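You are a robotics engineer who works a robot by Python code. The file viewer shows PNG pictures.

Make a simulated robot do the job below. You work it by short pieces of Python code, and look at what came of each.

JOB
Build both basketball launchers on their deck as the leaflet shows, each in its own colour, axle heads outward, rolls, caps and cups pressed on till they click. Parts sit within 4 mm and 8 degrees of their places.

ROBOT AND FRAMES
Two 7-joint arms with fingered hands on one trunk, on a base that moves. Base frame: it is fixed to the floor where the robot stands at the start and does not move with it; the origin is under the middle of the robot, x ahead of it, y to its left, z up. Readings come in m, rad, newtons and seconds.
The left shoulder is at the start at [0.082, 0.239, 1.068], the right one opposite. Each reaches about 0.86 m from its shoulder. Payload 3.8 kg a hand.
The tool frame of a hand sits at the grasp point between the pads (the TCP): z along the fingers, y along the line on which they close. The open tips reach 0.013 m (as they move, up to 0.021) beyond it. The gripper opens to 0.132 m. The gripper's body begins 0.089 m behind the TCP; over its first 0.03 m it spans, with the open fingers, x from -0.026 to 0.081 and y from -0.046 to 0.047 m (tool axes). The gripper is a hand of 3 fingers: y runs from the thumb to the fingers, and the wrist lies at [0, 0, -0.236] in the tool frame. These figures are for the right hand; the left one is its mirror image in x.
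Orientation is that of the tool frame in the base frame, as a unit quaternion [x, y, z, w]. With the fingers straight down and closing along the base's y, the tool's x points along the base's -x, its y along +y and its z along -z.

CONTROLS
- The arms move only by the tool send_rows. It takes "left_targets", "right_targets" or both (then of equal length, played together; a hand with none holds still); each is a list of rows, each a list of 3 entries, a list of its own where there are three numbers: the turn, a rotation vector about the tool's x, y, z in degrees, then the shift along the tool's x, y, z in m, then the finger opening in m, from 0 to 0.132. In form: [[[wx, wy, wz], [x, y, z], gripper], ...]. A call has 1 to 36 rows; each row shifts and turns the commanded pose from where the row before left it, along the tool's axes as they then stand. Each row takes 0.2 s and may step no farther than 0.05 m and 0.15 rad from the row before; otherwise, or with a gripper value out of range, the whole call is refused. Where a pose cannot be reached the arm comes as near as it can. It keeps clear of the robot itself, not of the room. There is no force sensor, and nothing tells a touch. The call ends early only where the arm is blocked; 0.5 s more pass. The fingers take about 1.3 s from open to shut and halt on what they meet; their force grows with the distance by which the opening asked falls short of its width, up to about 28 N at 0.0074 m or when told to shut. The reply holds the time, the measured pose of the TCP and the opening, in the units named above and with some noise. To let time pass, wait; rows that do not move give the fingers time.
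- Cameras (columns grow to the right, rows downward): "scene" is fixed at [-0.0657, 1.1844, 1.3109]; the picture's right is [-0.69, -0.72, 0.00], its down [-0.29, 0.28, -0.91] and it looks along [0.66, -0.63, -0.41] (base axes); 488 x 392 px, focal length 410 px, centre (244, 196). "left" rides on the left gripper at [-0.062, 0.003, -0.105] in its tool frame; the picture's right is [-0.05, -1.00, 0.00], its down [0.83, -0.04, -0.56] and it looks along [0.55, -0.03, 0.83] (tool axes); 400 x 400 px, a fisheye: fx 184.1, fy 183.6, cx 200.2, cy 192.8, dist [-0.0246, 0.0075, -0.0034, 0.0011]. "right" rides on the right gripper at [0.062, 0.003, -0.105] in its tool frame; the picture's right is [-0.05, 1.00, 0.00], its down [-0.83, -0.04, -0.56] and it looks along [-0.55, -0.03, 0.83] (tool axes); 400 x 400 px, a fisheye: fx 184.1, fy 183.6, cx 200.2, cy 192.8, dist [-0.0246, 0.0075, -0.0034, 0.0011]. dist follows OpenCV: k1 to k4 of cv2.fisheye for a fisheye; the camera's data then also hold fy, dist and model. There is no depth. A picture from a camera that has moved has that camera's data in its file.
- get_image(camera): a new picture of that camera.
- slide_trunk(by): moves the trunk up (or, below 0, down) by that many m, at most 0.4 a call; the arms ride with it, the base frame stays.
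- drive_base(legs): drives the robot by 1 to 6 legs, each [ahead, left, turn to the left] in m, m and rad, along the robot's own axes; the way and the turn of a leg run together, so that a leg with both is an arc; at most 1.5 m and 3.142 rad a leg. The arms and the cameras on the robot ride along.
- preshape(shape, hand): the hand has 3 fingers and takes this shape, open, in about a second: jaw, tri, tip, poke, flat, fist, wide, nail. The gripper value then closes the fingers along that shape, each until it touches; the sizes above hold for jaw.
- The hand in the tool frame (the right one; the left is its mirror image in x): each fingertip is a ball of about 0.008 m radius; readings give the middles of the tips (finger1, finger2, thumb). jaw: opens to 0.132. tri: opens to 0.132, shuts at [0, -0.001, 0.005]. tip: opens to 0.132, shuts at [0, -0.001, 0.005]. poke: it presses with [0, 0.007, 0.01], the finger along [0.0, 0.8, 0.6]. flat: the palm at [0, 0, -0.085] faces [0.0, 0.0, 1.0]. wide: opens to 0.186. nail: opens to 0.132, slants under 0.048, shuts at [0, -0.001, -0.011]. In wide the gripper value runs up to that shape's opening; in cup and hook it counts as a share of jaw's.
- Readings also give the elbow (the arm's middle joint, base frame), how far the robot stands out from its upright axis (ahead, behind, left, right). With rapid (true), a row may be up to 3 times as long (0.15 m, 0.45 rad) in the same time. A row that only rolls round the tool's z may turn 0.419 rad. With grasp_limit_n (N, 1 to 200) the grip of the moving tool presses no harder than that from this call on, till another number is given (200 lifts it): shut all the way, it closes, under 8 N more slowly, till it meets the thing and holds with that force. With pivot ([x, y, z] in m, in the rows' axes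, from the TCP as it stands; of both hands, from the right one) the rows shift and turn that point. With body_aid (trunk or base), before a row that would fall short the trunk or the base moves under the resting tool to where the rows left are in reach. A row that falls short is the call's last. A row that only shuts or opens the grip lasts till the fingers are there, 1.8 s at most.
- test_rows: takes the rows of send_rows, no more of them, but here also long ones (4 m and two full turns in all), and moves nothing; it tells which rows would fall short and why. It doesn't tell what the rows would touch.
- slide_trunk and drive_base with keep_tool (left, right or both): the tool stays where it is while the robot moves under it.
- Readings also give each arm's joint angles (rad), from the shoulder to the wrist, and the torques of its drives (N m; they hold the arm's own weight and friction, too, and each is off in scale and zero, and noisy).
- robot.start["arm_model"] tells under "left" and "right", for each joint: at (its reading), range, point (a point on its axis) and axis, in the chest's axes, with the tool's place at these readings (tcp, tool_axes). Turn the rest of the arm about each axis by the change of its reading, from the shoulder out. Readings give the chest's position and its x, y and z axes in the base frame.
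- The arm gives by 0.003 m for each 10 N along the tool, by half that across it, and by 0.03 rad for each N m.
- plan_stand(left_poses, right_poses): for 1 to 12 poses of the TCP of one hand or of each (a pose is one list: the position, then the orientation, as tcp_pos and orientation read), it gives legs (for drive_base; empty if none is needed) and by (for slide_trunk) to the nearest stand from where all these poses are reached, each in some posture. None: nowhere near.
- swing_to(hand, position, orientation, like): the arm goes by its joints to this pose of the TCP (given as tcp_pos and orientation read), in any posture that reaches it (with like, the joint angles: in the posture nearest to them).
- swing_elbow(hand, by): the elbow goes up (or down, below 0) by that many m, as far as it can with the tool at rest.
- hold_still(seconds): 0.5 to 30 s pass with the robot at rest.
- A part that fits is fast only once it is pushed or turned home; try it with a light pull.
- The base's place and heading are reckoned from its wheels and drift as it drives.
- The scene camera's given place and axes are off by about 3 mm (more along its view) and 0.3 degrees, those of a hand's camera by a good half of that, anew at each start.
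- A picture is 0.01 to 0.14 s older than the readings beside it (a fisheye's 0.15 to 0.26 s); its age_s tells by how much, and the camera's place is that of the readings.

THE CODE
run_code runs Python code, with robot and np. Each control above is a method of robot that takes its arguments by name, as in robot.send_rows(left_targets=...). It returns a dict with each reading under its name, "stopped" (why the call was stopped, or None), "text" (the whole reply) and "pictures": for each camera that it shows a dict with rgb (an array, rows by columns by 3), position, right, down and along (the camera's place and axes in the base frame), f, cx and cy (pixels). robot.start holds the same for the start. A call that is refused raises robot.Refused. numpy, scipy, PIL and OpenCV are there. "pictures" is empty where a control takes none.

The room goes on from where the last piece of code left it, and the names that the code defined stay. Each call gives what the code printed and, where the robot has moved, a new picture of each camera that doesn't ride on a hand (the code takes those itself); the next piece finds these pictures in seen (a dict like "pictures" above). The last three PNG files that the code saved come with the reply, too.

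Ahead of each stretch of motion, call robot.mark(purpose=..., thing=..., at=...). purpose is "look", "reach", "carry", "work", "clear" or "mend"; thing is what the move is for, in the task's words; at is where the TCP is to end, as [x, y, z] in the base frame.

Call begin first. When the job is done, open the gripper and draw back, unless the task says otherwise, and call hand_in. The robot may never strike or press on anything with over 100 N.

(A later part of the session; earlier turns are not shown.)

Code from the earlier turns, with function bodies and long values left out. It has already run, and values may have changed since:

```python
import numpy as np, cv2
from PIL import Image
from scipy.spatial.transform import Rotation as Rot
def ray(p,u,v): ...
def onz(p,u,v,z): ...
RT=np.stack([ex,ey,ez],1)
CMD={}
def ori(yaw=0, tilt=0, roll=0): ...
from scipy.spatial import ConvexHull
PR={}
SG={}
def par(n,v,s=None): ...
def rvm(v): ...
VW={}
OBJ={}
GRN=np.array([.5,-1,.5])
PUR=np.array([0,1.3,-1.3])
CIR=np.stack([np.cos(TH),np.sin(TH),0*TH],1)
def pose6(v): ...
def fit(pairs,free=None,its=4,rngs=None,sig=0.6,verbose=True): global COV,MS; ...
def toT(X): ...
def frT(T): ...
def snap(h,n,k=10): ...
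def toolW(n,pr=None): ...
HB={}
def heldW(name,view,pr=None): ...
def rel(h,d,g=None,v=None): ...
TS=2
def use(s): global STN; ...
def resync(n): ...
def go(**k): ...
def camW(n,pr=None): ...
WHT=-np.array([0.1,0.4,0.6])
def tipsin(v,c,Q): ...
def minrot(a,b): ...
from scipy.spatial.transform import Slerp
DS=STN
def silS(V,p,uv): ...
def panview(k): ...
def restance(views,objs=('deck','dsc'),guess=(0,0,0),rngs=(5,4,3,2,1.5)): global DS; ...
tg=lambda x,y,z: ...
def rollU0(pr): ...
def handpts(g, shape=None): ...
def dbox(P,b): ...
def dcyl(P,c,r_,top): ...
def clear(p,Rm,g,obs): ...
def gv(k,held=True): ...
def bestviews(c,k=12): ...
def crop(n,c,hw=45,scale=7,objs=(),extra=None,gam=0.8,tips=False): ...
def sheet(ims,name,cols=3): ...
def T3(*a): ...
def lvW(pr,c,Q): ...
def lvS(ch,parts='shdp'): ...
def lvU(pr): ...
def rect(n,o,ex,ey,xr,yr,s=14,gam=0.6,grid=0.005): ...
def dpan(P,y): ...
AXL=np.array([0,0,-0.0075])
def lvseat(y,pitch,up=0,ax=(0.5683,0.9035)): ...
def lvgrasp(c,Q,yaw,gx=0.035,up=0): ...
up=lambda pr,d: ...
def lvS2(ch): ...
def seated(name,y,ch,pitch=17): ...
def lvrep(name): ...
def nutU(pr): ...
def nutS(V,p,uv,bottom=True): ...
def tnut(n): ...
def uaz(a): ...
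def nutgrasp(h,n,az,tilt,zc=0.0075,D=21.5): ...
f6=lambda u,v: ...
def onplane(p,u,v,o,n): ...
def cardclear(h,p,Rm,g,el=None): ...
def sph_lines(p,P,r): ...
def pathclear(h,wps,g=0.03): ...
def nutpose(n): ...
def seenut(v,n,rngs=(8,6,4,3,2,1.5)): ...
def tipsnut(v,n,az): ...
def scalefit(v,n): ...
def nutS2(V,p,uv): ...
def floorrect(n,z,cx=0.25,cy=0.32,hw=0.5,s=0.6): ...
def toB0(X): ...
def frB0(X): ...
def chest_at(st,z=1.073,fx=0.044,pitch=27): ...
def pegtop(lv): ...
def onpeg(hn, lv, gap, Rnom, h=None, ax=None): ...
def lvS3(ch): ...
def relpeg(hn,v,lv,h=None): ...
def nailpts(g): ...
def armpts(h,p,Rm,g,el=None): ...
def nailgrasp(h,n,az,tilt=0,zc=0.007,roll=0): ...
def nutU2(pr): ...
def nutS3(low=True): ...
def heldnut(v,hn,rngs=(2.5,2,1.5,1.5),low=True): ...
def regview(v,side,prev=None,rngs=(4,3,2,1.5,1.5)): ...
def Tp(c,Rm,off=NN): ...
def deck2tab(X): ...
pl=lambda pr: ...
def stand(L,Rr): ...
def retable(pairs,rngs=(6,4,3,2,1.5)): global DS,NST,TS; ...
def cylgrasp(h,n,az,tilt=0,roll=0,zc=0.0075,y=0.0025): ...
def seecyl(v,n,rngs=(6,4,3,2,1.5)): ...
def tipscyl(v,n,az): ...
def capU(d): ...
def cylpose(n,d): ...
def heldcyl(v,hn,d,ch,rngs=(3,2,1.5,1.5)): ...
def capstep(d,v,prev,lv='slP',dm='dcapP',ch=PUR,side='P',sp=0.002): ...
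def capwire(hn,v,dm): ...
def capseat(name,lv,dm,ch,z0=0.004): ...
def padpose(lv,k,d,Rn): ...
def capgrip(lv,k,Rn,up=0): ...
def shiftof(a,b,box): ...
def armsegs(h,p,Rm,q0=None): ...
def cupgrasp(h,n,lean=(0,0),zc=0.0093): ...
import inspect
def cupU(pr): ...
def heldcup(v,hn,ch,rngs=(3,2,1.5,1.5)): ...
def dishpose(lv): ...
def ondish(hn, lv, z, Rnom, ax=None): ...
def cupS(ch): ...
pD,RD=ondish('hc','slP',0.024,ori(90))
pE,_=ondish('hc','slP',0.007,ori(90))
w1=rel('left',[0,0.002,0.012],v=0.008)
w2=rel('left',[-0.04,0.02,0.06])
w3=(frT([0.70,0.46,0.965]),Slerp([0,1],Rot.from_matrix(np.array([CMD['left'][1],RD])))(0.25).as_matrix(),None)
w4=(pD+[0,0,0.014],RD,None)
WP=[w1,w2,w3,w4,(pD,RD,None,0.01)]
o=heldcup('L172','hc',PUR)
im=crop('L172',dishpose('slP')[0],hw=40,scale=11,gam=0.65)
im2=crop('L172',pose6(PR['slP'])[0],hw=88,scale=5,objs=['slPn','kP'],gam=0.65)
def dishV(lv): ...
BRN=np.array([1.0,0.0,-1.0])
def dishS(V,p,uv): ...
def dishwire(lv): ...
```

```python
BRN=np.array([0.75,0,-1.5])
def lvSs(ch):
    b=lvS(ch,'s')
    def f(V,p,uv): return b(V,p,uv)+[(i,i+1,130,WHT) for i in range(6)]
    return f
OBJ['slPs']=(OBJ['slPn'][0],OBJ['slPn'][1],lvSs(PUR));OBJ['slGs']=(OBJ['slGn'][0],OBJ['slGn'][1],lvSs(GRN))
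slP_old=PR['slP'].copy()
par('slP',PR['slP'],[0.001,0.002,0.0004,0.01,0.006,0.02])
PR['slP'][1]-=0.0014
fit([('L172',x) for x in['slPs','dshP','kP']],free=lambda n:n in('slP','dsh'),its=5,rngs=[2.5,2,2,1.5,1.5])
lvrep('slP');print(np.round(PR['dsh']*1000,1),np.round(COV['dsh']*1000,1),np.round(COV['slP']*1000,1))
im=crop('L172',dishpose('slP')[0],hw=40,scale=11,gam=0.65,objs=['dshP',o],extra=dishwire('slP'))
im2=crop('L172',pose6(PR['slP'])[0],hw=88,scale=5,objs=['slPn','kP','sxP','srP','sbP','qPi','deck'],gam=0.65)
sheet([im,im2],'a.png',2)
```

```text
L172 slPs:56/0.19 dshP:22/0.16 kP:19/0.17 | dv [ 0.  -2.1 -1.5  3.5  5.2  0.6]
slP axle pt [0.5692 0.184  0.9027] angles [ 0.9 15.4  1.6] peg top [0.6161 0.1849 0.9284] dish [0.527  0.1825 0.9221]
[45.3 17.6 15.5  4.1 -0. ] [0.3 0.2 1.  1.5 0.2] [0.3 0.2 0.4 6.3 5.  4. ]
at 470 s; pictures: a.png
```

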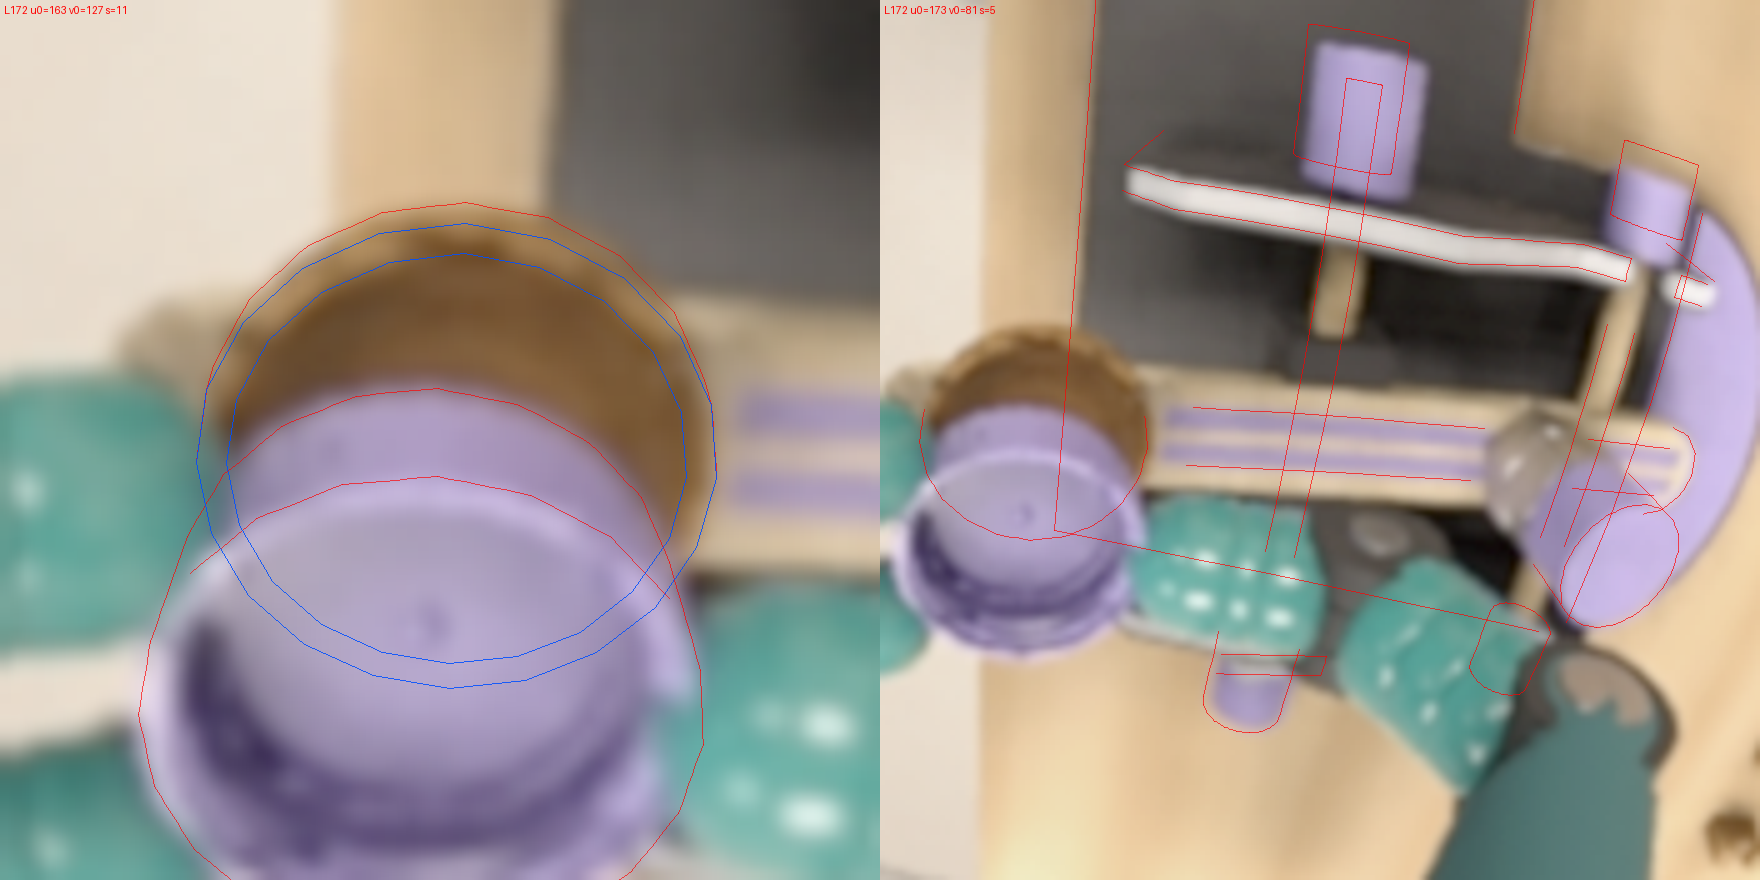

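```python
print(SG['qPi'])
PR['v_L172'][:]=0;par('slP',slP_old,[0.0007,0.002,0.0003,0.01,0.004,0.02])
par('qPi',PR['qPi'],[0.0003,0.0003,0.0003,0.05,0.004,0.004]);par('dsh',[0.045,0.0169,0.0155,0.0040,0.0],[0.002,0.001,0.001,0.0015,0.0003])
fit([('L172',x) for x in['deck','dsc','qPi','qPo','slPs','dshP','kP']],free=lambda n:n in('slP','dsh','qPi','v_L172'),its=6,rngs=[4,3,2,2,1.5,1.5])
lvrep('slP');print(np.round(PR['dsh']*1000,1),np.round(COV['dsh']*1000,1),np.round(COV['slP']*1000,1),np.round(COV['v_L172']*1000,1),PR['qPi'])
o=heldcup('L172','hc',PUR)
def reldish(hn,v,lv):
    t,Q=dishpose(lv);c,Qn=heldW(hn,v);b=c-Qn[:,2]*PR['dcu2'][2];print('cup underside from dish centre (plank top)',np.round((b-t)@Q*1000,1),'tilt',np.round(np.degrees(Qn[:,2]@Q)[:2],1),'tips',tipsin(v,t,Q).tolist())
def dishpose(lv):
    c,Q=pose6(PR[lv]);return c+Q@[-PR['dsh'][0],PR['dsh'][4],0],Q
reldish('hc','L172','slP')
p=camW('L172');tp,Rm=toolW('L172');c,Q=pose6(PR['slP'])
for nm,(u,v) in {'j1':(173+(1380-880)/5,81+535/5),'j2':(173+(1600-880)/5,81+690/5)}.items():
    d=ray(p,u,v);n=Rm[:,0];X=p['position']+d*((tp-0.009*n-p['position'])@n)/(d@n);print(nm,'tool',np.round((X-tp)@Rm*1000,1),'lever',np.round((X-c)@Q*1000,1))
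im=crop('L172',dishpose('slP')[0],hw=40,scale=11,gam=0.65,objs=['dshP',o],extra=dishwire('slP'))
im2=crop('L172',pose6(PR['slP'])[0],hw=88,scale=5,objs=['slPn','kP','sxP','srP','sbP','qPi','deck','dsc'],gam=0.65)
sheet([im,im2],'a.png',2)
```

```text
[array([0.535 , 0.2225, 0.8684, 0.    , 0.    , 0.    ]), array([0.0005, 0.0005, 0.001 , 0.1   , 0.02  , 0.01  ])]
L172 deck:72/0.17 dsc:37/0.35 qPi:87/0.12 qPo:10/0.70 slPs:56/0.18 dshP:22/0.14 kP:19/0.25 | dv [-0.7 -0.9 -1.3  0.8  3.1 -3.3]
slP axle pt [0.5689 0.1847 0.9027] angles [ 0.9 15.3  1.3] peg top [0.6157 0.1854 0.9285] dish [0.5266 0.1834 0.922 ]
[45.5 17.6 15.5  4.1 -0. ] [0.4 0.2 1.  1.5 0.2] [0.3 0.3 0.3 6.5 3.7 4.3] [0.5 0.7 0.3 3.1 2.7 1.8] [0.5348 0.2224 0.8686 0.0235 0.002  0.0004]
L172 hc@L172:41/0.13 | dv [-0.7 -0.9 -1.3  0.8  3.1 -3.3]
hc [ -0.7  -0.3 -14.7] axis in tool [0.5 1.2] [ 0.3  0.2  0.6 11.6 17.2  1. ] [[-18.2, 10.8, -4.3], [-18.2, -12.9, -3.8], [21.2, -1.1, -3.6]]
cup underside from dish centre (plank top) [-1.8 -0.1 23.4] tilt [0.1 0. ] tips [[-19.7, 11.3, 31.2], [-20.3, -12.4, 31.7], [19.4, -1.8, 31.8]]
j1 tool [ -9.  -42.7 -18.7] lever [-4.5  6.9 38.4]
j2 tool [ -9.  -59.6 -46.9] lever [13.   6.6 66.2]
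at 470 s; pictures: a.png
```

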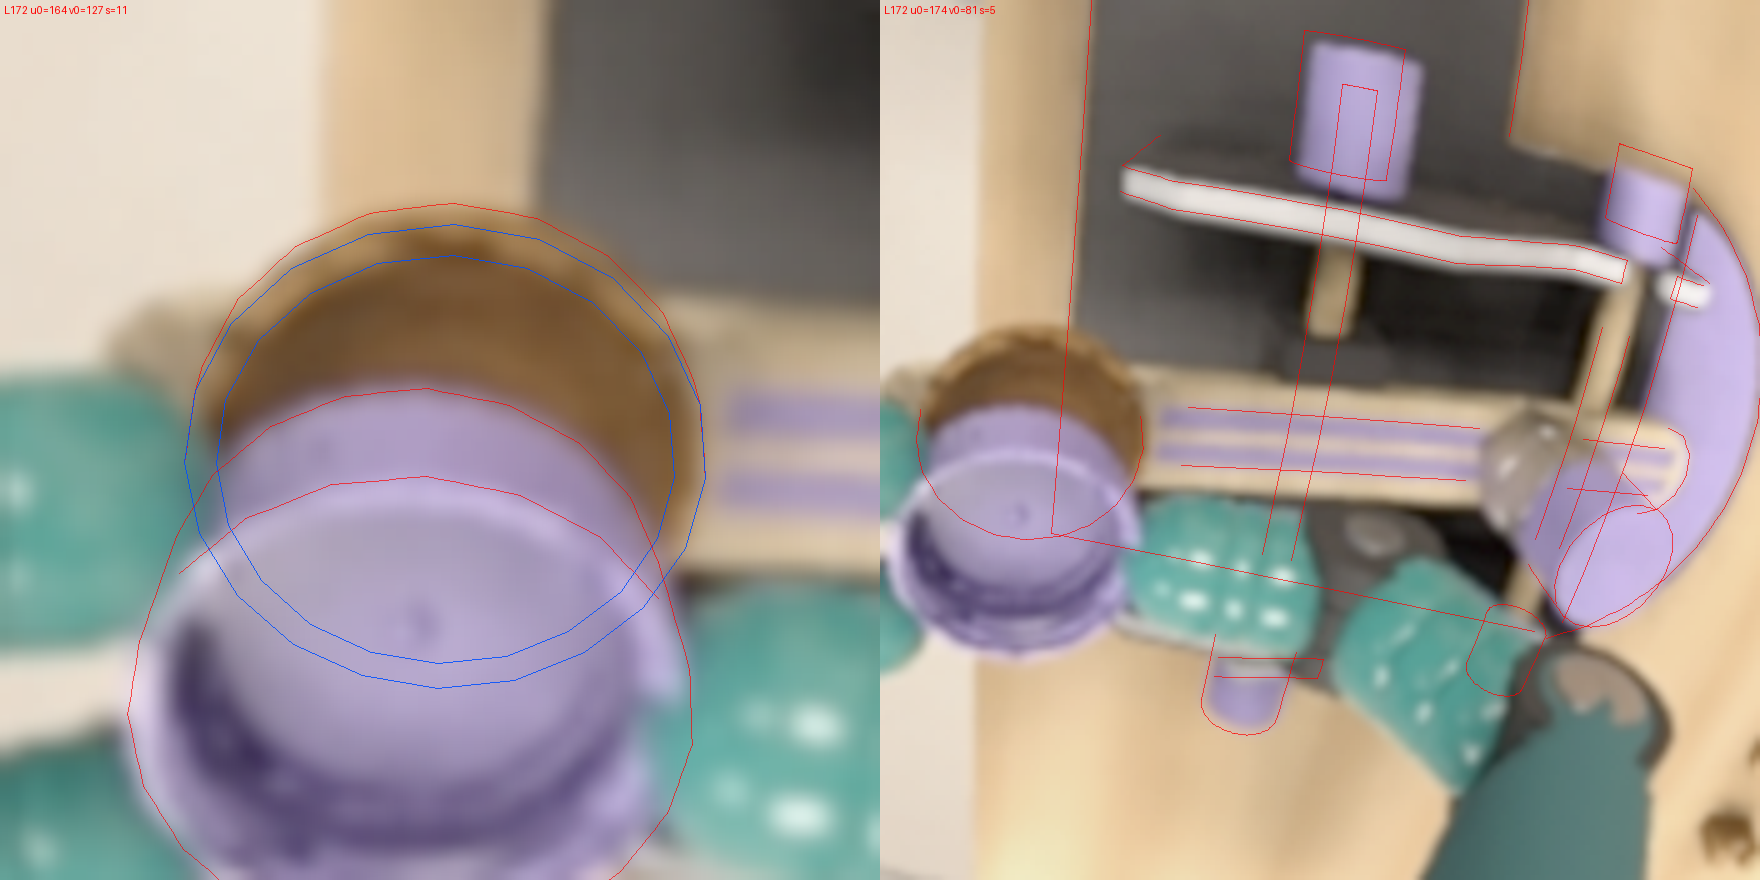

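```python
resync('L172')
def ondish(hn,lv,z,Rnom,ax=None,dxy=(0,0)):
    t,Q=dishpose(lv);h=PR['dcu2'][2];Qh=HB[hn]@rvm(PR[hn][3:]);Rn=RT.T@Rnom
    Rm=minrot(Rn@(Qh[:,2] if ax is None else ax),Q[:,2])@Rn
    return frT(t+Q@[dxy[0],dxy[1],z+h]-Rm@PR[hn][:3]),RT@Rm
p1,R1=ondish('hc','slP',0.014,CMD['left'][1],dxy=(-0.0003,0));p2,_=ondish('hc','slP',0.0075,CMD['left'][1],dxy=(-0.0003,0))
go(left=[(p1,R1,None,0.006),(p2,R1,None,0.004)],rest=3)
snap('left','L173');SG['v_L173'][1][:]=[0.0015]*3+[0.004]*3;PR['v_L173'][:]=PR['v_L172']
fit([(v,x) for v in('L172','L173') for x in['deck','dsc','qPi','slPs','dshP','kP']],free=lambda n:n in('slP','dsh','qPi','v_L172','v_L173'),its=4,rngs=[3,2,1.5,1.5])
lvrep('slP');print(np.round(PR['dsh']*1000,1))
o=heldcup('L173','hc',PUR);reldish('hc','L173','slP')
im=crop('L173',dishpose('slP')[0],hw=40,scale=11,gam=0.65,objs=['dshP',o],extra=dishwire('slP'))
im2=crop('L173',dishpose('slP')[0],hw=40,scale=11,gam=0.65)
sheet([im,im2],'a.png',2)
```

```text
resync left [530.1 182.3 942.6] d [-1.  -1.2 -0.2] [-0.25  0.2  -0.38]
left t 471.5 at [529.2 182.8 928.6] err [1.8 0.3 1.7] rot [-0.05  0.    0.13] grip 0.0217 
    q [2.082, 0.593, -1.21, 1.587, -1.204, 1.567, 1.974] tq [17.13, 4.22, 6.4, -0.69, 0.28, -0.09, 0.0] 
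    tips [[-11.0, 18.2, -11.2], [12.2, 17.7, -10.4], [-0.2, -23.4, -12.2]]
L172 deck:71/0.17 dsc:37/0.38 qPi:87/0.12 slPs:56/0.19 dshP:22/0.16 kP:19/0.28 | dv [-1.1 -0.3 -1.5  1.4  2.2 -5.1]
L173 deck:72/0.13 dsc:33/0.31 qPi:96/0.13 slPs:43/0.19 dshP:21/0.11 kP:19/0.15 | dv [-1.5 -1.  -1.2  0.9  1.8 -4.4]
slP axle pt [0.5686 0.1855 0.9026] angles [ 1.  15.4  1.1] peg top [0.6155 0.1859 0.9283] dish [0.5264 0.1843 0.922 ]
[45.3 17.6 15.5  4.1 -0. ]
L173 hc@L173:36/0.21 | dv [-1.5 -1.  -1.2  0.9  1.8 -4.4]
hc [ -0.4  -0.6 -14.8] axis in tool [2.  1.7] [ 0.3  0.2  0.6 12.1 19.5  1. ] [[-18.8, 10.5, -3.4], [-18.4, -12.7, -3.4], [22.7, -0.4, -3.3]]
cup underside from dish centre (plank top) [-0.1 -0.4  7.9] tilt [-0.6 -1.3] tips [[-18.7, 10.4, 16.6], [-18.9, -12.8, 16.1], [22.5, -1.6, 16.9]]
at 472 s; pictures: scene, a.png
```

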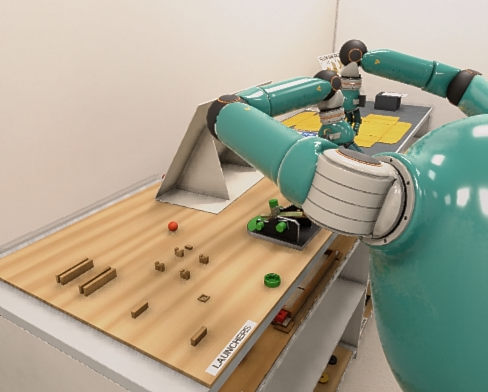

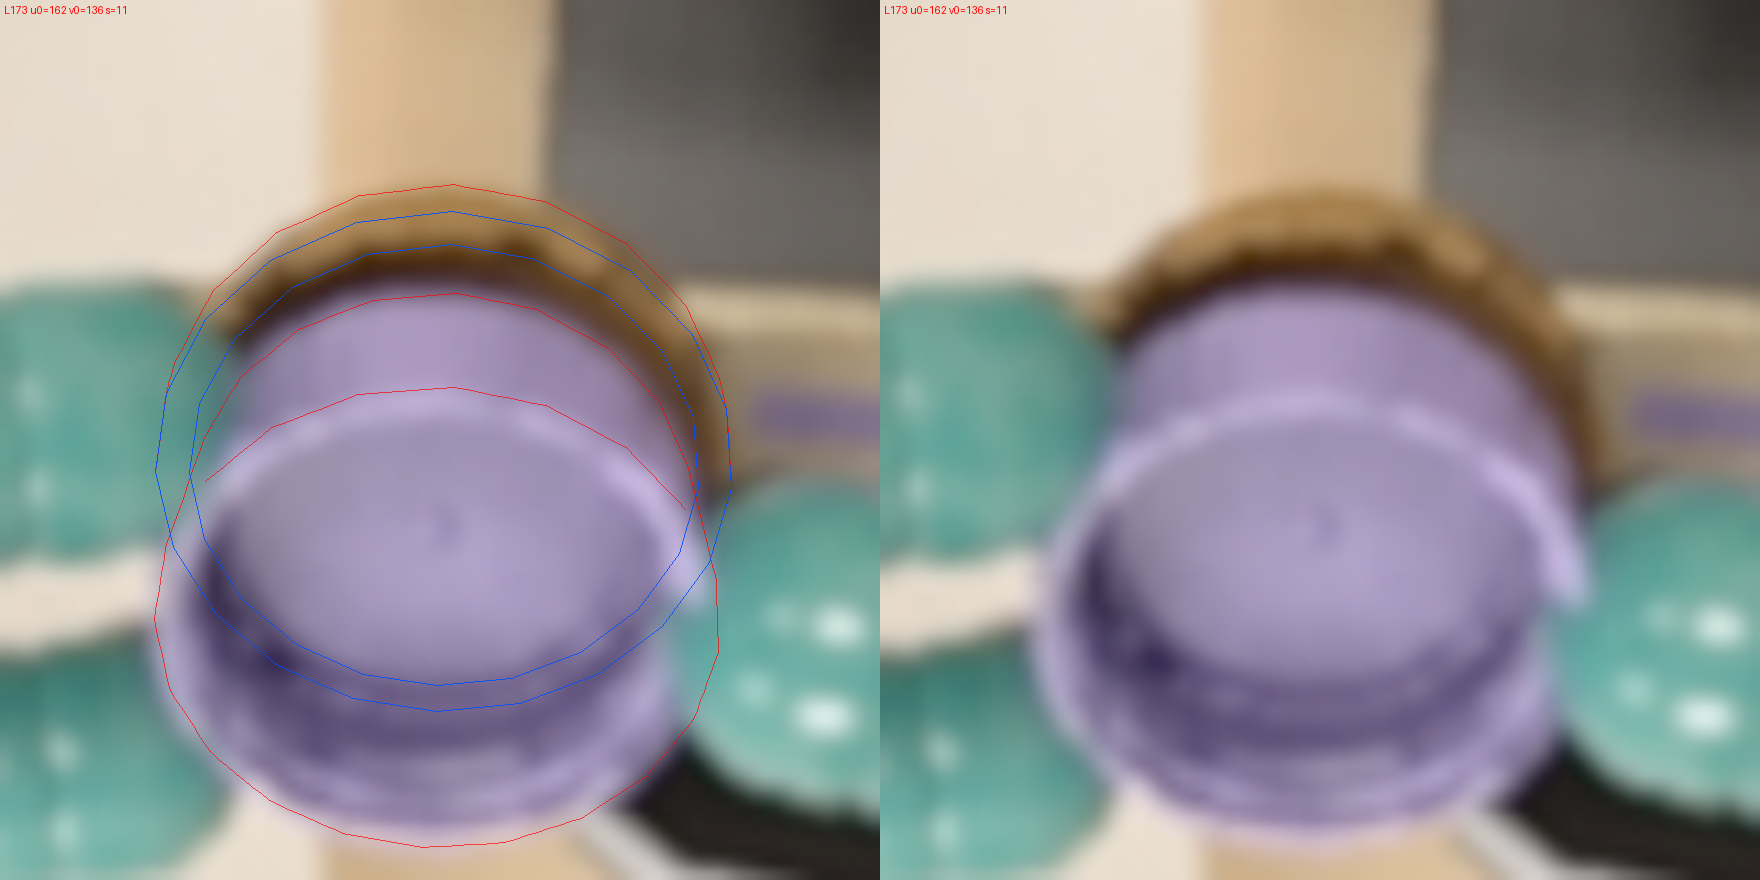

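```python
t,Q=dishpose('slP')
go(left=[rel('left',Q@[0.0003,0.0,-0.0056],v=0.002)],rest=3)
snap('left','L174');SG['v_L174'][1][:]=[0.0015]*3+[0.004]*3;PR['v_L174'][:]=PR['v_L173']
fit([('L174',x) for x in['deck','dsc','qPi']],free=lambda n:n=='v_L174',its=3,rngs=[2,1.5,1.5])
slP1=PR['slP'].copy()
def fitlever(v,lv,objs,rngs=(3,2,1.5,1.5),sp=0.05):
    # lever may turn about the axle and slide along it
    c,Q=pose6(PR[lv]);ap=c+Q@AXL;par(lv,PR[lv],[0.0005,0.0015,0.0003,0.005,sp,0.015])
    fit([(v,x) for x in objs],free=lambda n:n==lv,its=len(rngs),rngs=rngs);lvrep(lv)
fitlever('L174','slP',['slPs','dshP','kP'])
o=heldcup('L174','hc',PUR);reldish('hc','L174','slP')
im=crop('L174',dishpose('slP')[0],hw=40,scale=11,gam=0.65,objs=['dshP',o],extra=dishwire('slP'))
im2=crop('L174',dishpose('slP')[0],hw=40,scale=11,gam=0.65)
sheet([im,im2],'a.png',2)
crop('L174',pose6(PR['slP'])[0],hw=110,scale=5,objs=['slPn','kP'],gam=0.65).save('b.png')
```

```text
left t 473.2 at [528.3 183.4 922.8] err [2.2 0.7 1.4] rot [-0.05  0.    0.13] grip 0.0217 
    q [2.075, 0.592, -1.215, 1.593, -1.211, 1.559, 1.977] tq [17.19, 3.54, 6.28, -0.67, 0.25, -0.1, 0.01] 
    tips [[-11.0, 18.2, -11.2], [12.2, 17.7, -10.4], [-0.2, -23.4, -12.2]]
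L174 deck:64/0.15 dsc:33/0.23 qPi:101/0.15 | dv [-1.4 -0.7 -0.8 -0.6  2.6 -3.6]
L174 slPs:46/0.16 dshP:21/0.12 kP:17/0.28 | dv [-1.4 -0.7 -0.8 -0.6  2.6 -3.6]
slP axle pt [0.5687 0.1853 0.9026] angles [ 1.  11.1  0.9] peg top [0.6135 0.1855 0.9317] dish [0.5251 0.1843 0.9187]
L174 hc@L174:35/0.25 | dv [-1.4 -0.7 -0.8 -0.6  2.6 -3.6]
hc [ -0.5  -0.5 -14.8] axis in tool [1.6 1.6] [ 0.4  0.2  0.6 13.4 18.9  1. ] [[-18.7, 10.5, -3.4], [-18.3, -12.8, -3.5], [22.8, -0.4, -3.2]]
cup underside from dish centre (plank top) [1.  0.  6.1] tilt [ 3.9 -0.9] tips [[-16.8, 10.8, 16.2], [-17.0, -12.4, 15.7], [24.4, -1.1, 13.3]]
at 473 s; pictures: scene, a.png, b.png
```

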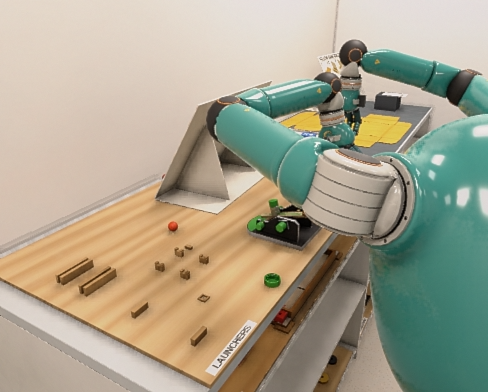

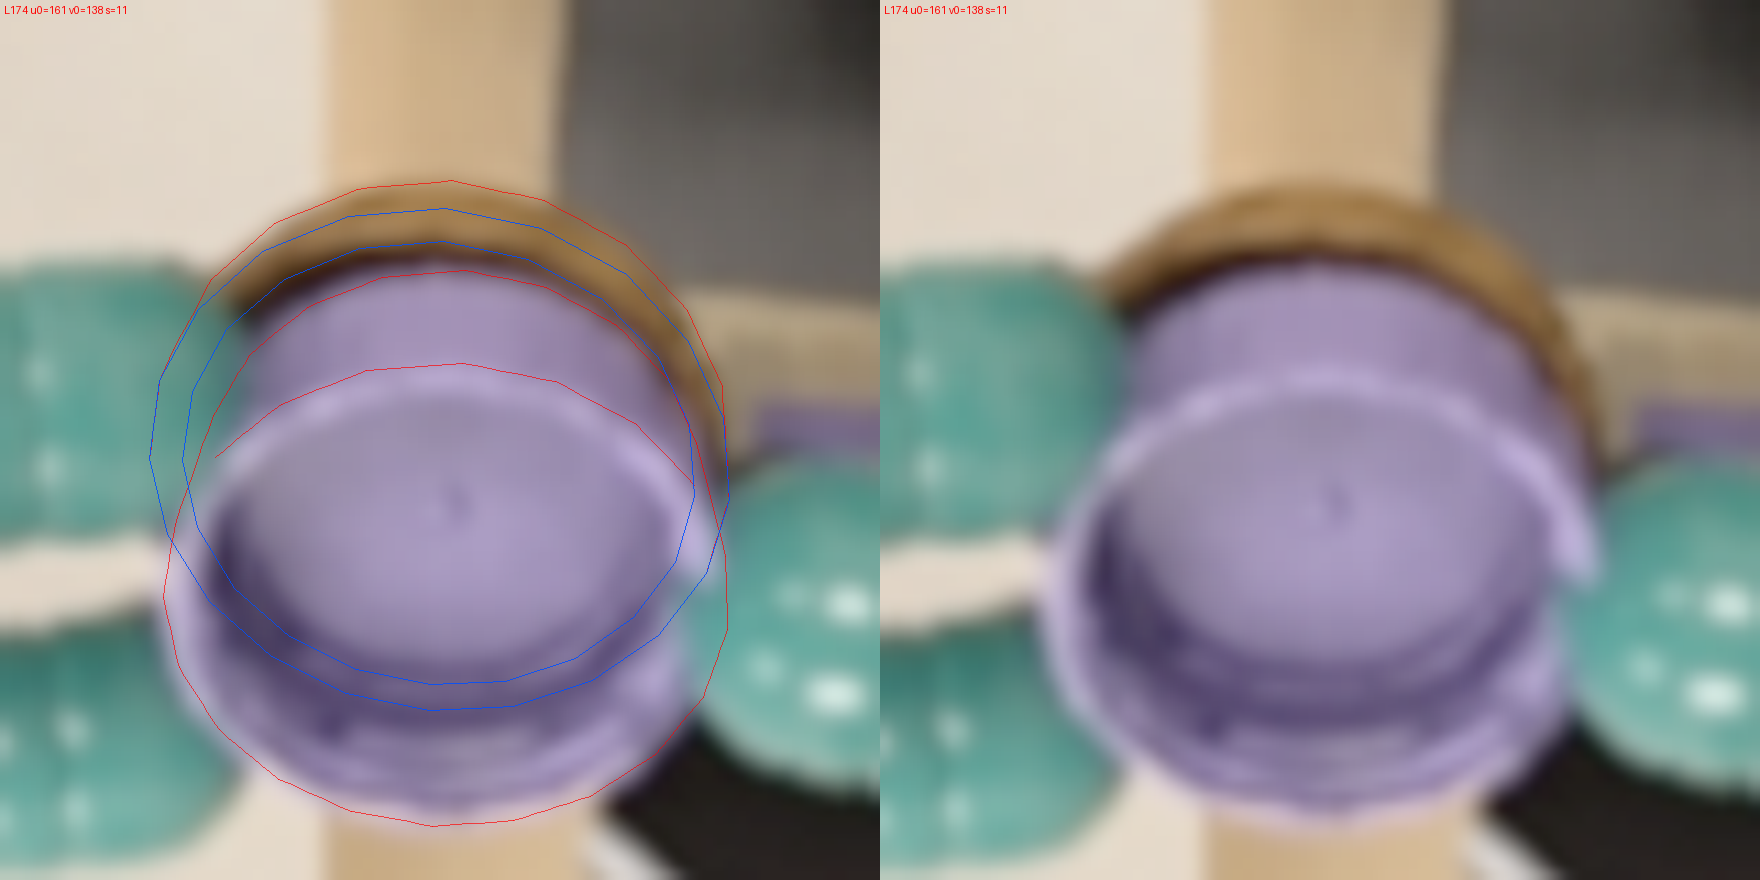

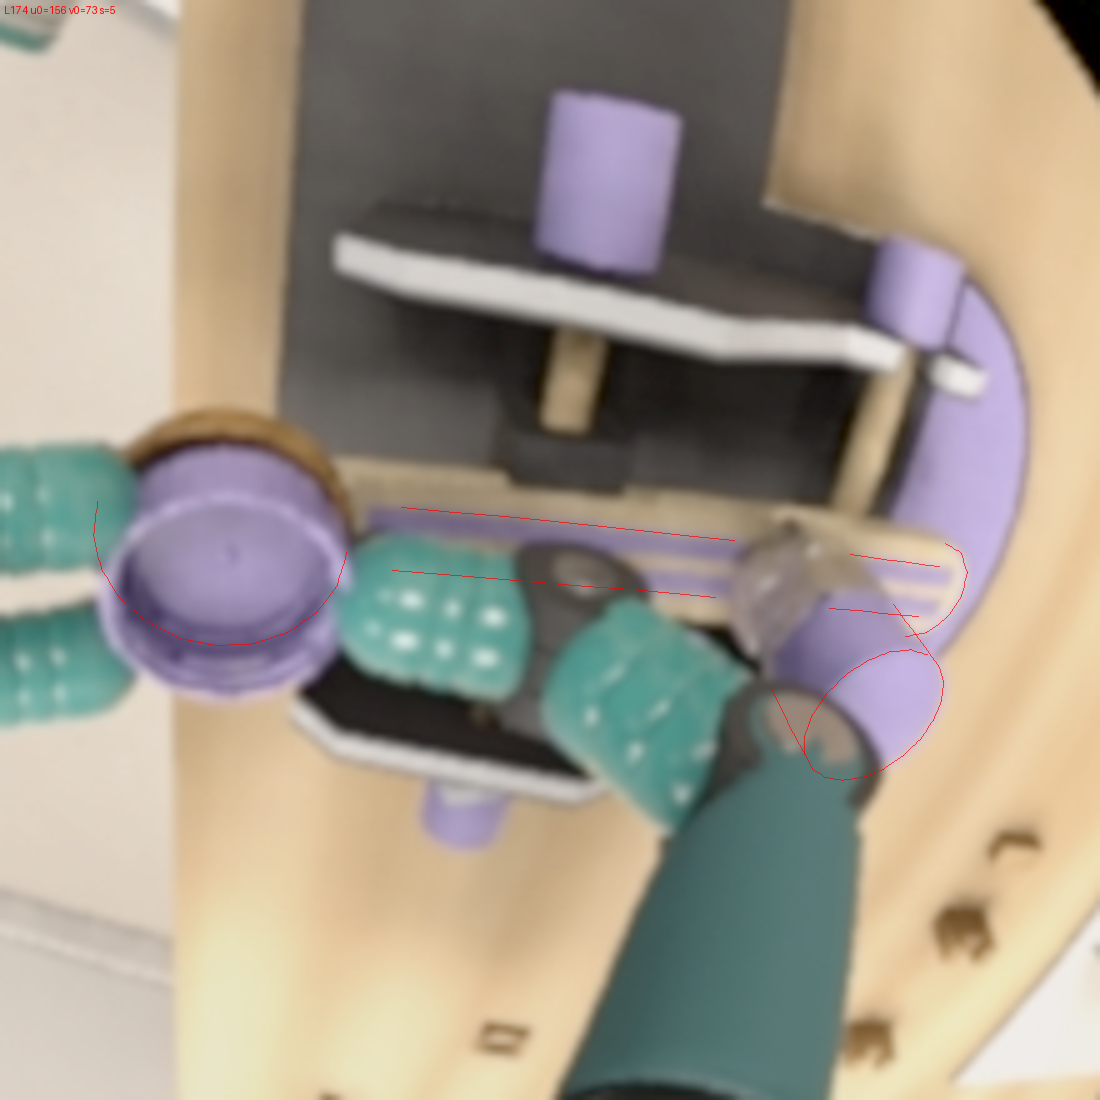

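```python
resync('L174')
p1,R1=ondish('hc','slP',0.0052,CMD['left'][1],dxy=(0.0005,-0.0001))
print(toT(p1)-toT(CMD['left'][0]))
go(left=[(p1,R1,None,0.002)],rest=2,w=0.03)
snap('left','L175');SG['v_L175'][1][:]=[0.0015]*3+[0.004]*3;PR['v_L175'][:]=PR['v_L174']
fit([('L175',x) for x in['deck','dsc','qPi']],free=lambda n:n=='v_L175',its=3,rngs=[2.5,1.5,1.5])
fitlever('L175','slP',['slPs','dshP','kP'])
o=heldcup('L175','hc',PUR);reldish('hc','L175','slP')
im=crop('L175',dishpose('slP')[0],hw=40,scale=11,gam=0.65,objs=['dshP',o],extra=dishwire('slP'))
im2=crop('L175',dishpose('slP')[0],hw=40,scale=11,gam=0.65)
sheet([im,im2],'a.png',2)
```

```text
resync left [526.3 183.4 922. ] d [0.1 0.8 0.6] [-0.08  0.1  -0.06]
[-0.0005 -0.0002 -0.0009]
left t 474.5 at [528.6 181.6 921.2] err [ 2.9 -1.7  0.1] rot [ 0.04 -0.28  0.25] grip 0.0216 
    q [2.101, 0.59, -1.234, 1.634, -1.258, 1.55, 2.019] tq [16.63, 3.6, 6.61, -0.83, 0.28, -0.12, -0.04] 
    tips [[-11.0, 18.2, -11.2], [12.2, 17.7, -10.4], [-0.2, -23.4, -12.2]]
L175 deck:60/0.16 dsc:31/0.21 qPi:98/0.13 | dv [-1.3 -0.1 -0.3 -0.4  4.2 -3.8]
L175 slPs:42/0.19 dshP:20/0.12 kP:19/0.23 | dv [-1.3 -0.1 -0.3 -0.4  4.2 -3.8]
slP axle pt [0.5681 0.1851 0.9027] angles [ 1.1 11.8  1.5] peg top [0.6133 0.1858 0.9313] dish [0.5248 0.1837 0.9194]
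L175 hc@L175:36/0.23 | dv [-1.3 -0.1 -0.3 -0.4  4.2 -3.8]
hc [ -0.8  -0.6 -15. ] axis in tool [1.3 1.9] [ 0.4  0.2  0.6 13.  19.1  1. ] [[-18.9, 10.2, -3.4], [-18.5, -13.1, -3.7], [22.7, -0.7, -3.6]]
cup underside from dish centre (plank top) [ 1.3 -0.1  5.3] tilt [-1.2  0.3] tips [[-17.4, 10.8, 13.5], [-17.8, -12.4, 13.3], [23.8, -1.6, 14.2]]
at 475 s; pictures: scene, a.png
```

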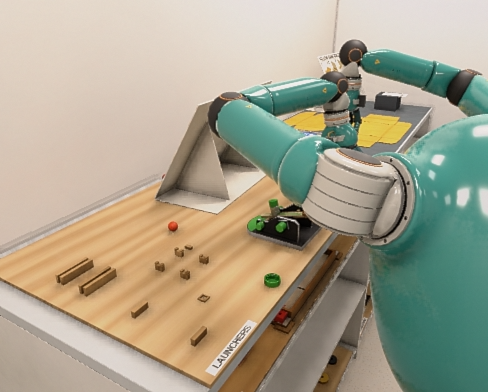

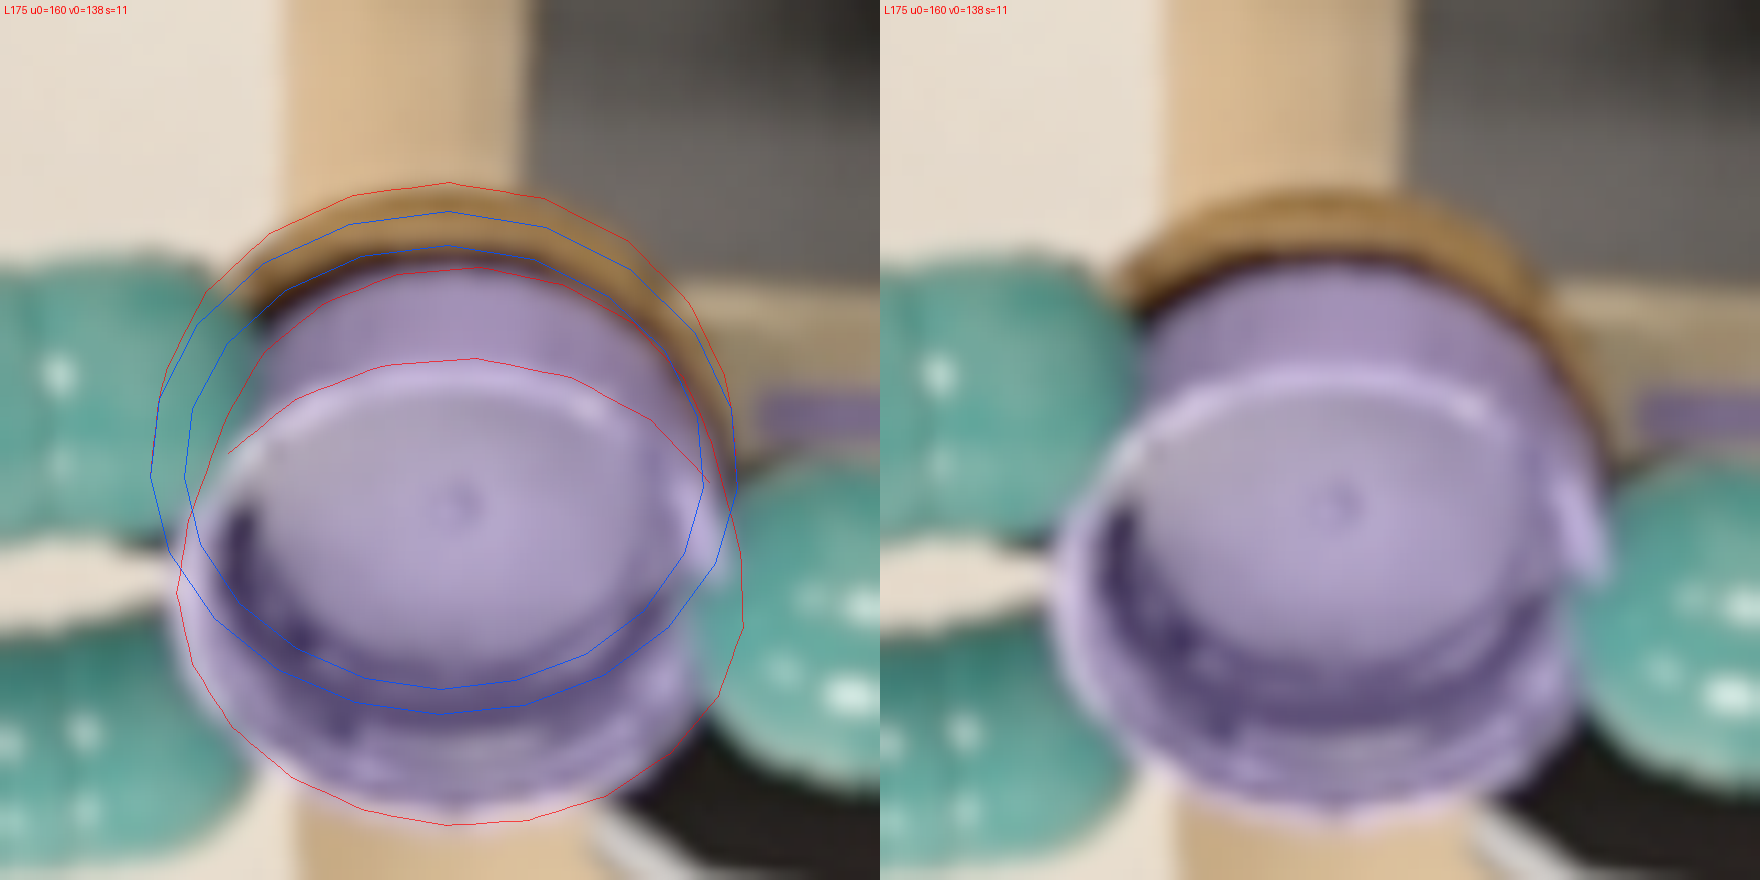

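```python
t,Q=dishpose('slP')
go(left=[rel('left',Q@[-0.001,0,0],v=0.002)],rest=2)
def look(v,prev,lv,hn=None,ch=None,side='P',rngs=(2.5,1.5,1.5)):
    snap('left' if v[0]=='L' else 'right',v);SG['v_'+v][1][:]=[0.0015]*3+[0.004]*3;PR['v_'+v][:]=PR['v_'+prev]
    fit([(v,x) for x in['deck','dsc']+(['qPi'] if side=='P' else ['qGo'])],free=lambda n:n=='v_'+v,its=len(rngs),rngs=rngs)
    fitlever(v,lv,[lv+'s','dsh'+side,'k'+side]);ob=['dsh'+side]
    if hn: ob.append(heldcup(v,hn,ch));reldish(hn,v,lv)
    sheet([crop(v,dishpose(lv)[0],hw=40,scale=11,gam=0.65,objs=ob,extra=dishwire(lv)),crop(v,dishpose(lv)[0],hw=40,scale=11,gam=0.65)],'a.png',2)
look('L176','L175','slP','hc',PUR)
```

```text
left t 475.2 at [526.3 185.2 922.1] err [1.6 2.  0.8] rot [ 0.04 -0.28  0.25] grip 0.0216 
    q [2.1, 0.592, -1.232, 1.637, -1.258, 1.55, 2.023] tq [16.56, 3.75, 6.24, -0.8, 0.28, -0.08, -0.05] 
    tips [[-11.0, 18.2, -11.2], [12.2, 17.7, -10.4], [-0.2, -23.4, -12.2]]
L176 deck:62/0.16 dsc:30/0.24 qPi:98/0.14 | dv [-0.2 -1.5 -0.1 -0.3  2.9 -4.1]
L176 slPs:43/0.17 dshP:20/0.09 kP:19/0.18 | dv [-0.2 -1.5 -0.1 -0.3  2.9 -4.1]
slP axle pt [0.5678 0.1853 0.9027] angles [ 1.  11.9  0.9] peg top [0.6131 0.1854 0.9312] dish [0.5245 0.1843 0.9195]
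L176 hc@L176:36/0.30 | dv [-0.2 -1.5 -0.1 -0.3  2.9 -4.1]
hc [ -0.8  -0.6 -15. ] axis in tool [1.3 2.1] [ 0.4  0.2  0.7 13.3 19.6  1. ] [[-18.9, 10.2, -3.4], [-18.5, -13.1, -3.7], [22.7, -0.7, -3.6]]
cup underside from dish centre (plank top) [ 1.1 -0.   5.1] tilt [-1.5  0.3] tips [[-17.8, 10.6, 13.3], [-17.9, -12.6, 13.1], [23.5, -1.3, 14.1]]
at 475 s; pictures: scene, a.png
```

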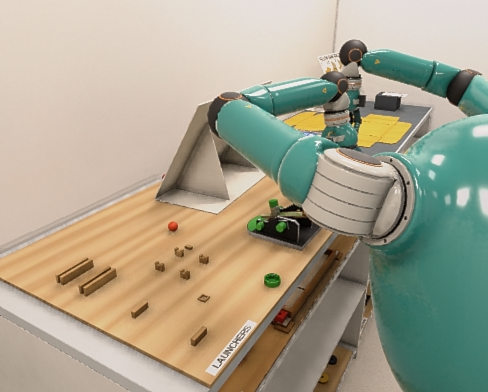

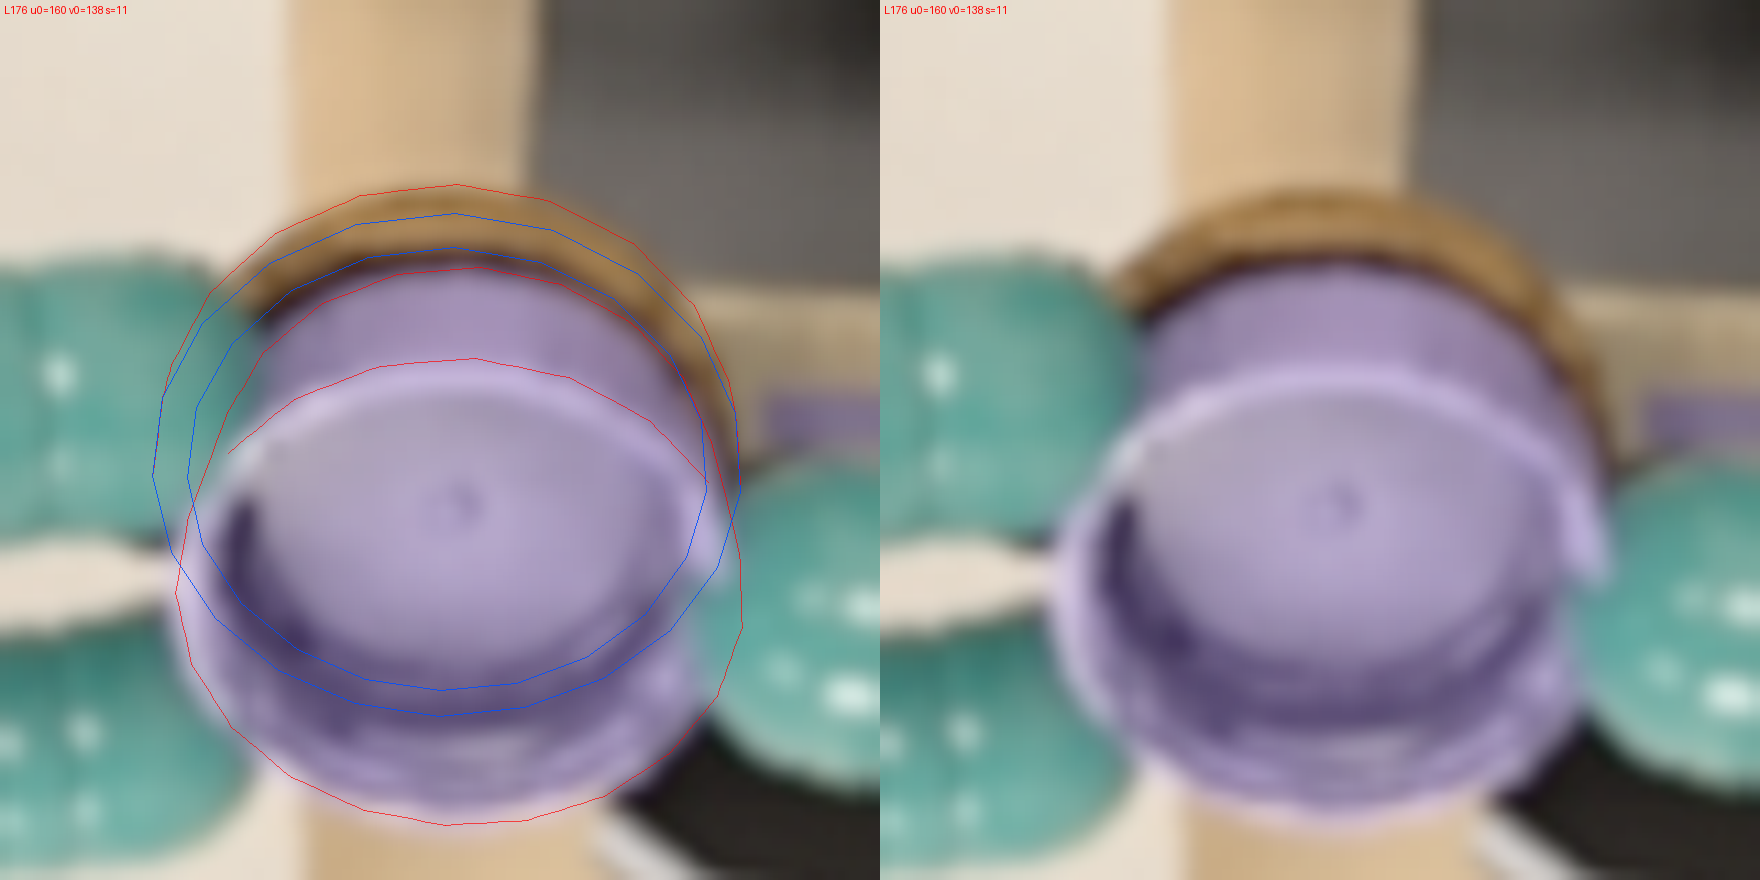

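```python
robot.mark(purpose='clear',thing='purple cup',at=CMD['left'][0].tolist())
go(grip={'left':0.034},rest=2)
def cupseat(name,lv,ch,z0=0.002):
    par(name,[0,0,z0,0,0],[0.001,0.001,0.003,0.1,0.1])
    def V(pr):
        c,Q=pose6(pr[lv]);t=c+Q@[-pr['dsh'][0],pr['dsh'][4],0];U=(cupU(pr)+[0,0,pr['dcu2'][2]])@rvm(np.r_[pr[name][3:],0]).T+pr[name][:3];return U@Q.T+t
    b=cupS(ch)
    def S_(V,p,uv): return [s for s in b(V,p,uv) if s[0]<20 or s[1]<20]
    S_.chroma=True;OBJ[name]=([name,lv,'dsh','dcu2'],V,S_)
cupseat('uP','slP',PUR)
look('L177','L176','slP')
fit([('L177','uP')],free=lambda n:n=='uP',its=4,rngs=[3,2,1.5,1.5]);print(np.round(PR['uP']*1000,1),np.round(COV['uP']*1000,1))
sheet([crop('L177',dishpose('slP')[0],hw=40,scale=11,gam=0.65,objs=['dshP','uP']),crop('L177',dishpose('slP')[0],hw=40,scale=11,gam=0.65)],'a.png',2)
```

```text
left t 476.9 at [526.3 185.3 921.9] err [1.5 2.1 0.6] rot [ 0.04 -0.28  0.25] grip 0.0332 
    q [2.1, 0.592, -1.232, 1.637, -1.258, 1.55, 2.023] tq [16.72, 3.76, 6.42, -1.03, 0.25, -0.11, -0.01] 
    tips [[-11.6, 24.8, -10.7], [12.1, 24.6, -11.0], [0.0, -25.8, -11.5]]
L177 deck:66/0.17 dsc:29/0.21 qPi:98/0.13 | dv [-0.3 -1.5  0.  -0.7  2.5 -4. ]
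L177 slPs:38/0.15 dshP:21/0.37 kP:18/0.12 | dv [-0.3 -1.5  0.  -0.7  2.5 -4. ]
slP axle pt [0.5684 0.1854 0.9028] angles [ 1.  15.4  0.7] peg top [0.6154 0.1856 0.9285] dish [0.5262 0.1846 0.9222]
L177 uP:31/0.39 | dv [-0.3 -1.5  0.  -0.7  2.5 -4. ]
[  1.1   0.9  -0.1 124.4 -24. ] [ 0.3  0.8  1.  19.1 24.4]
at 477 s; pictures: scene, a.png
```

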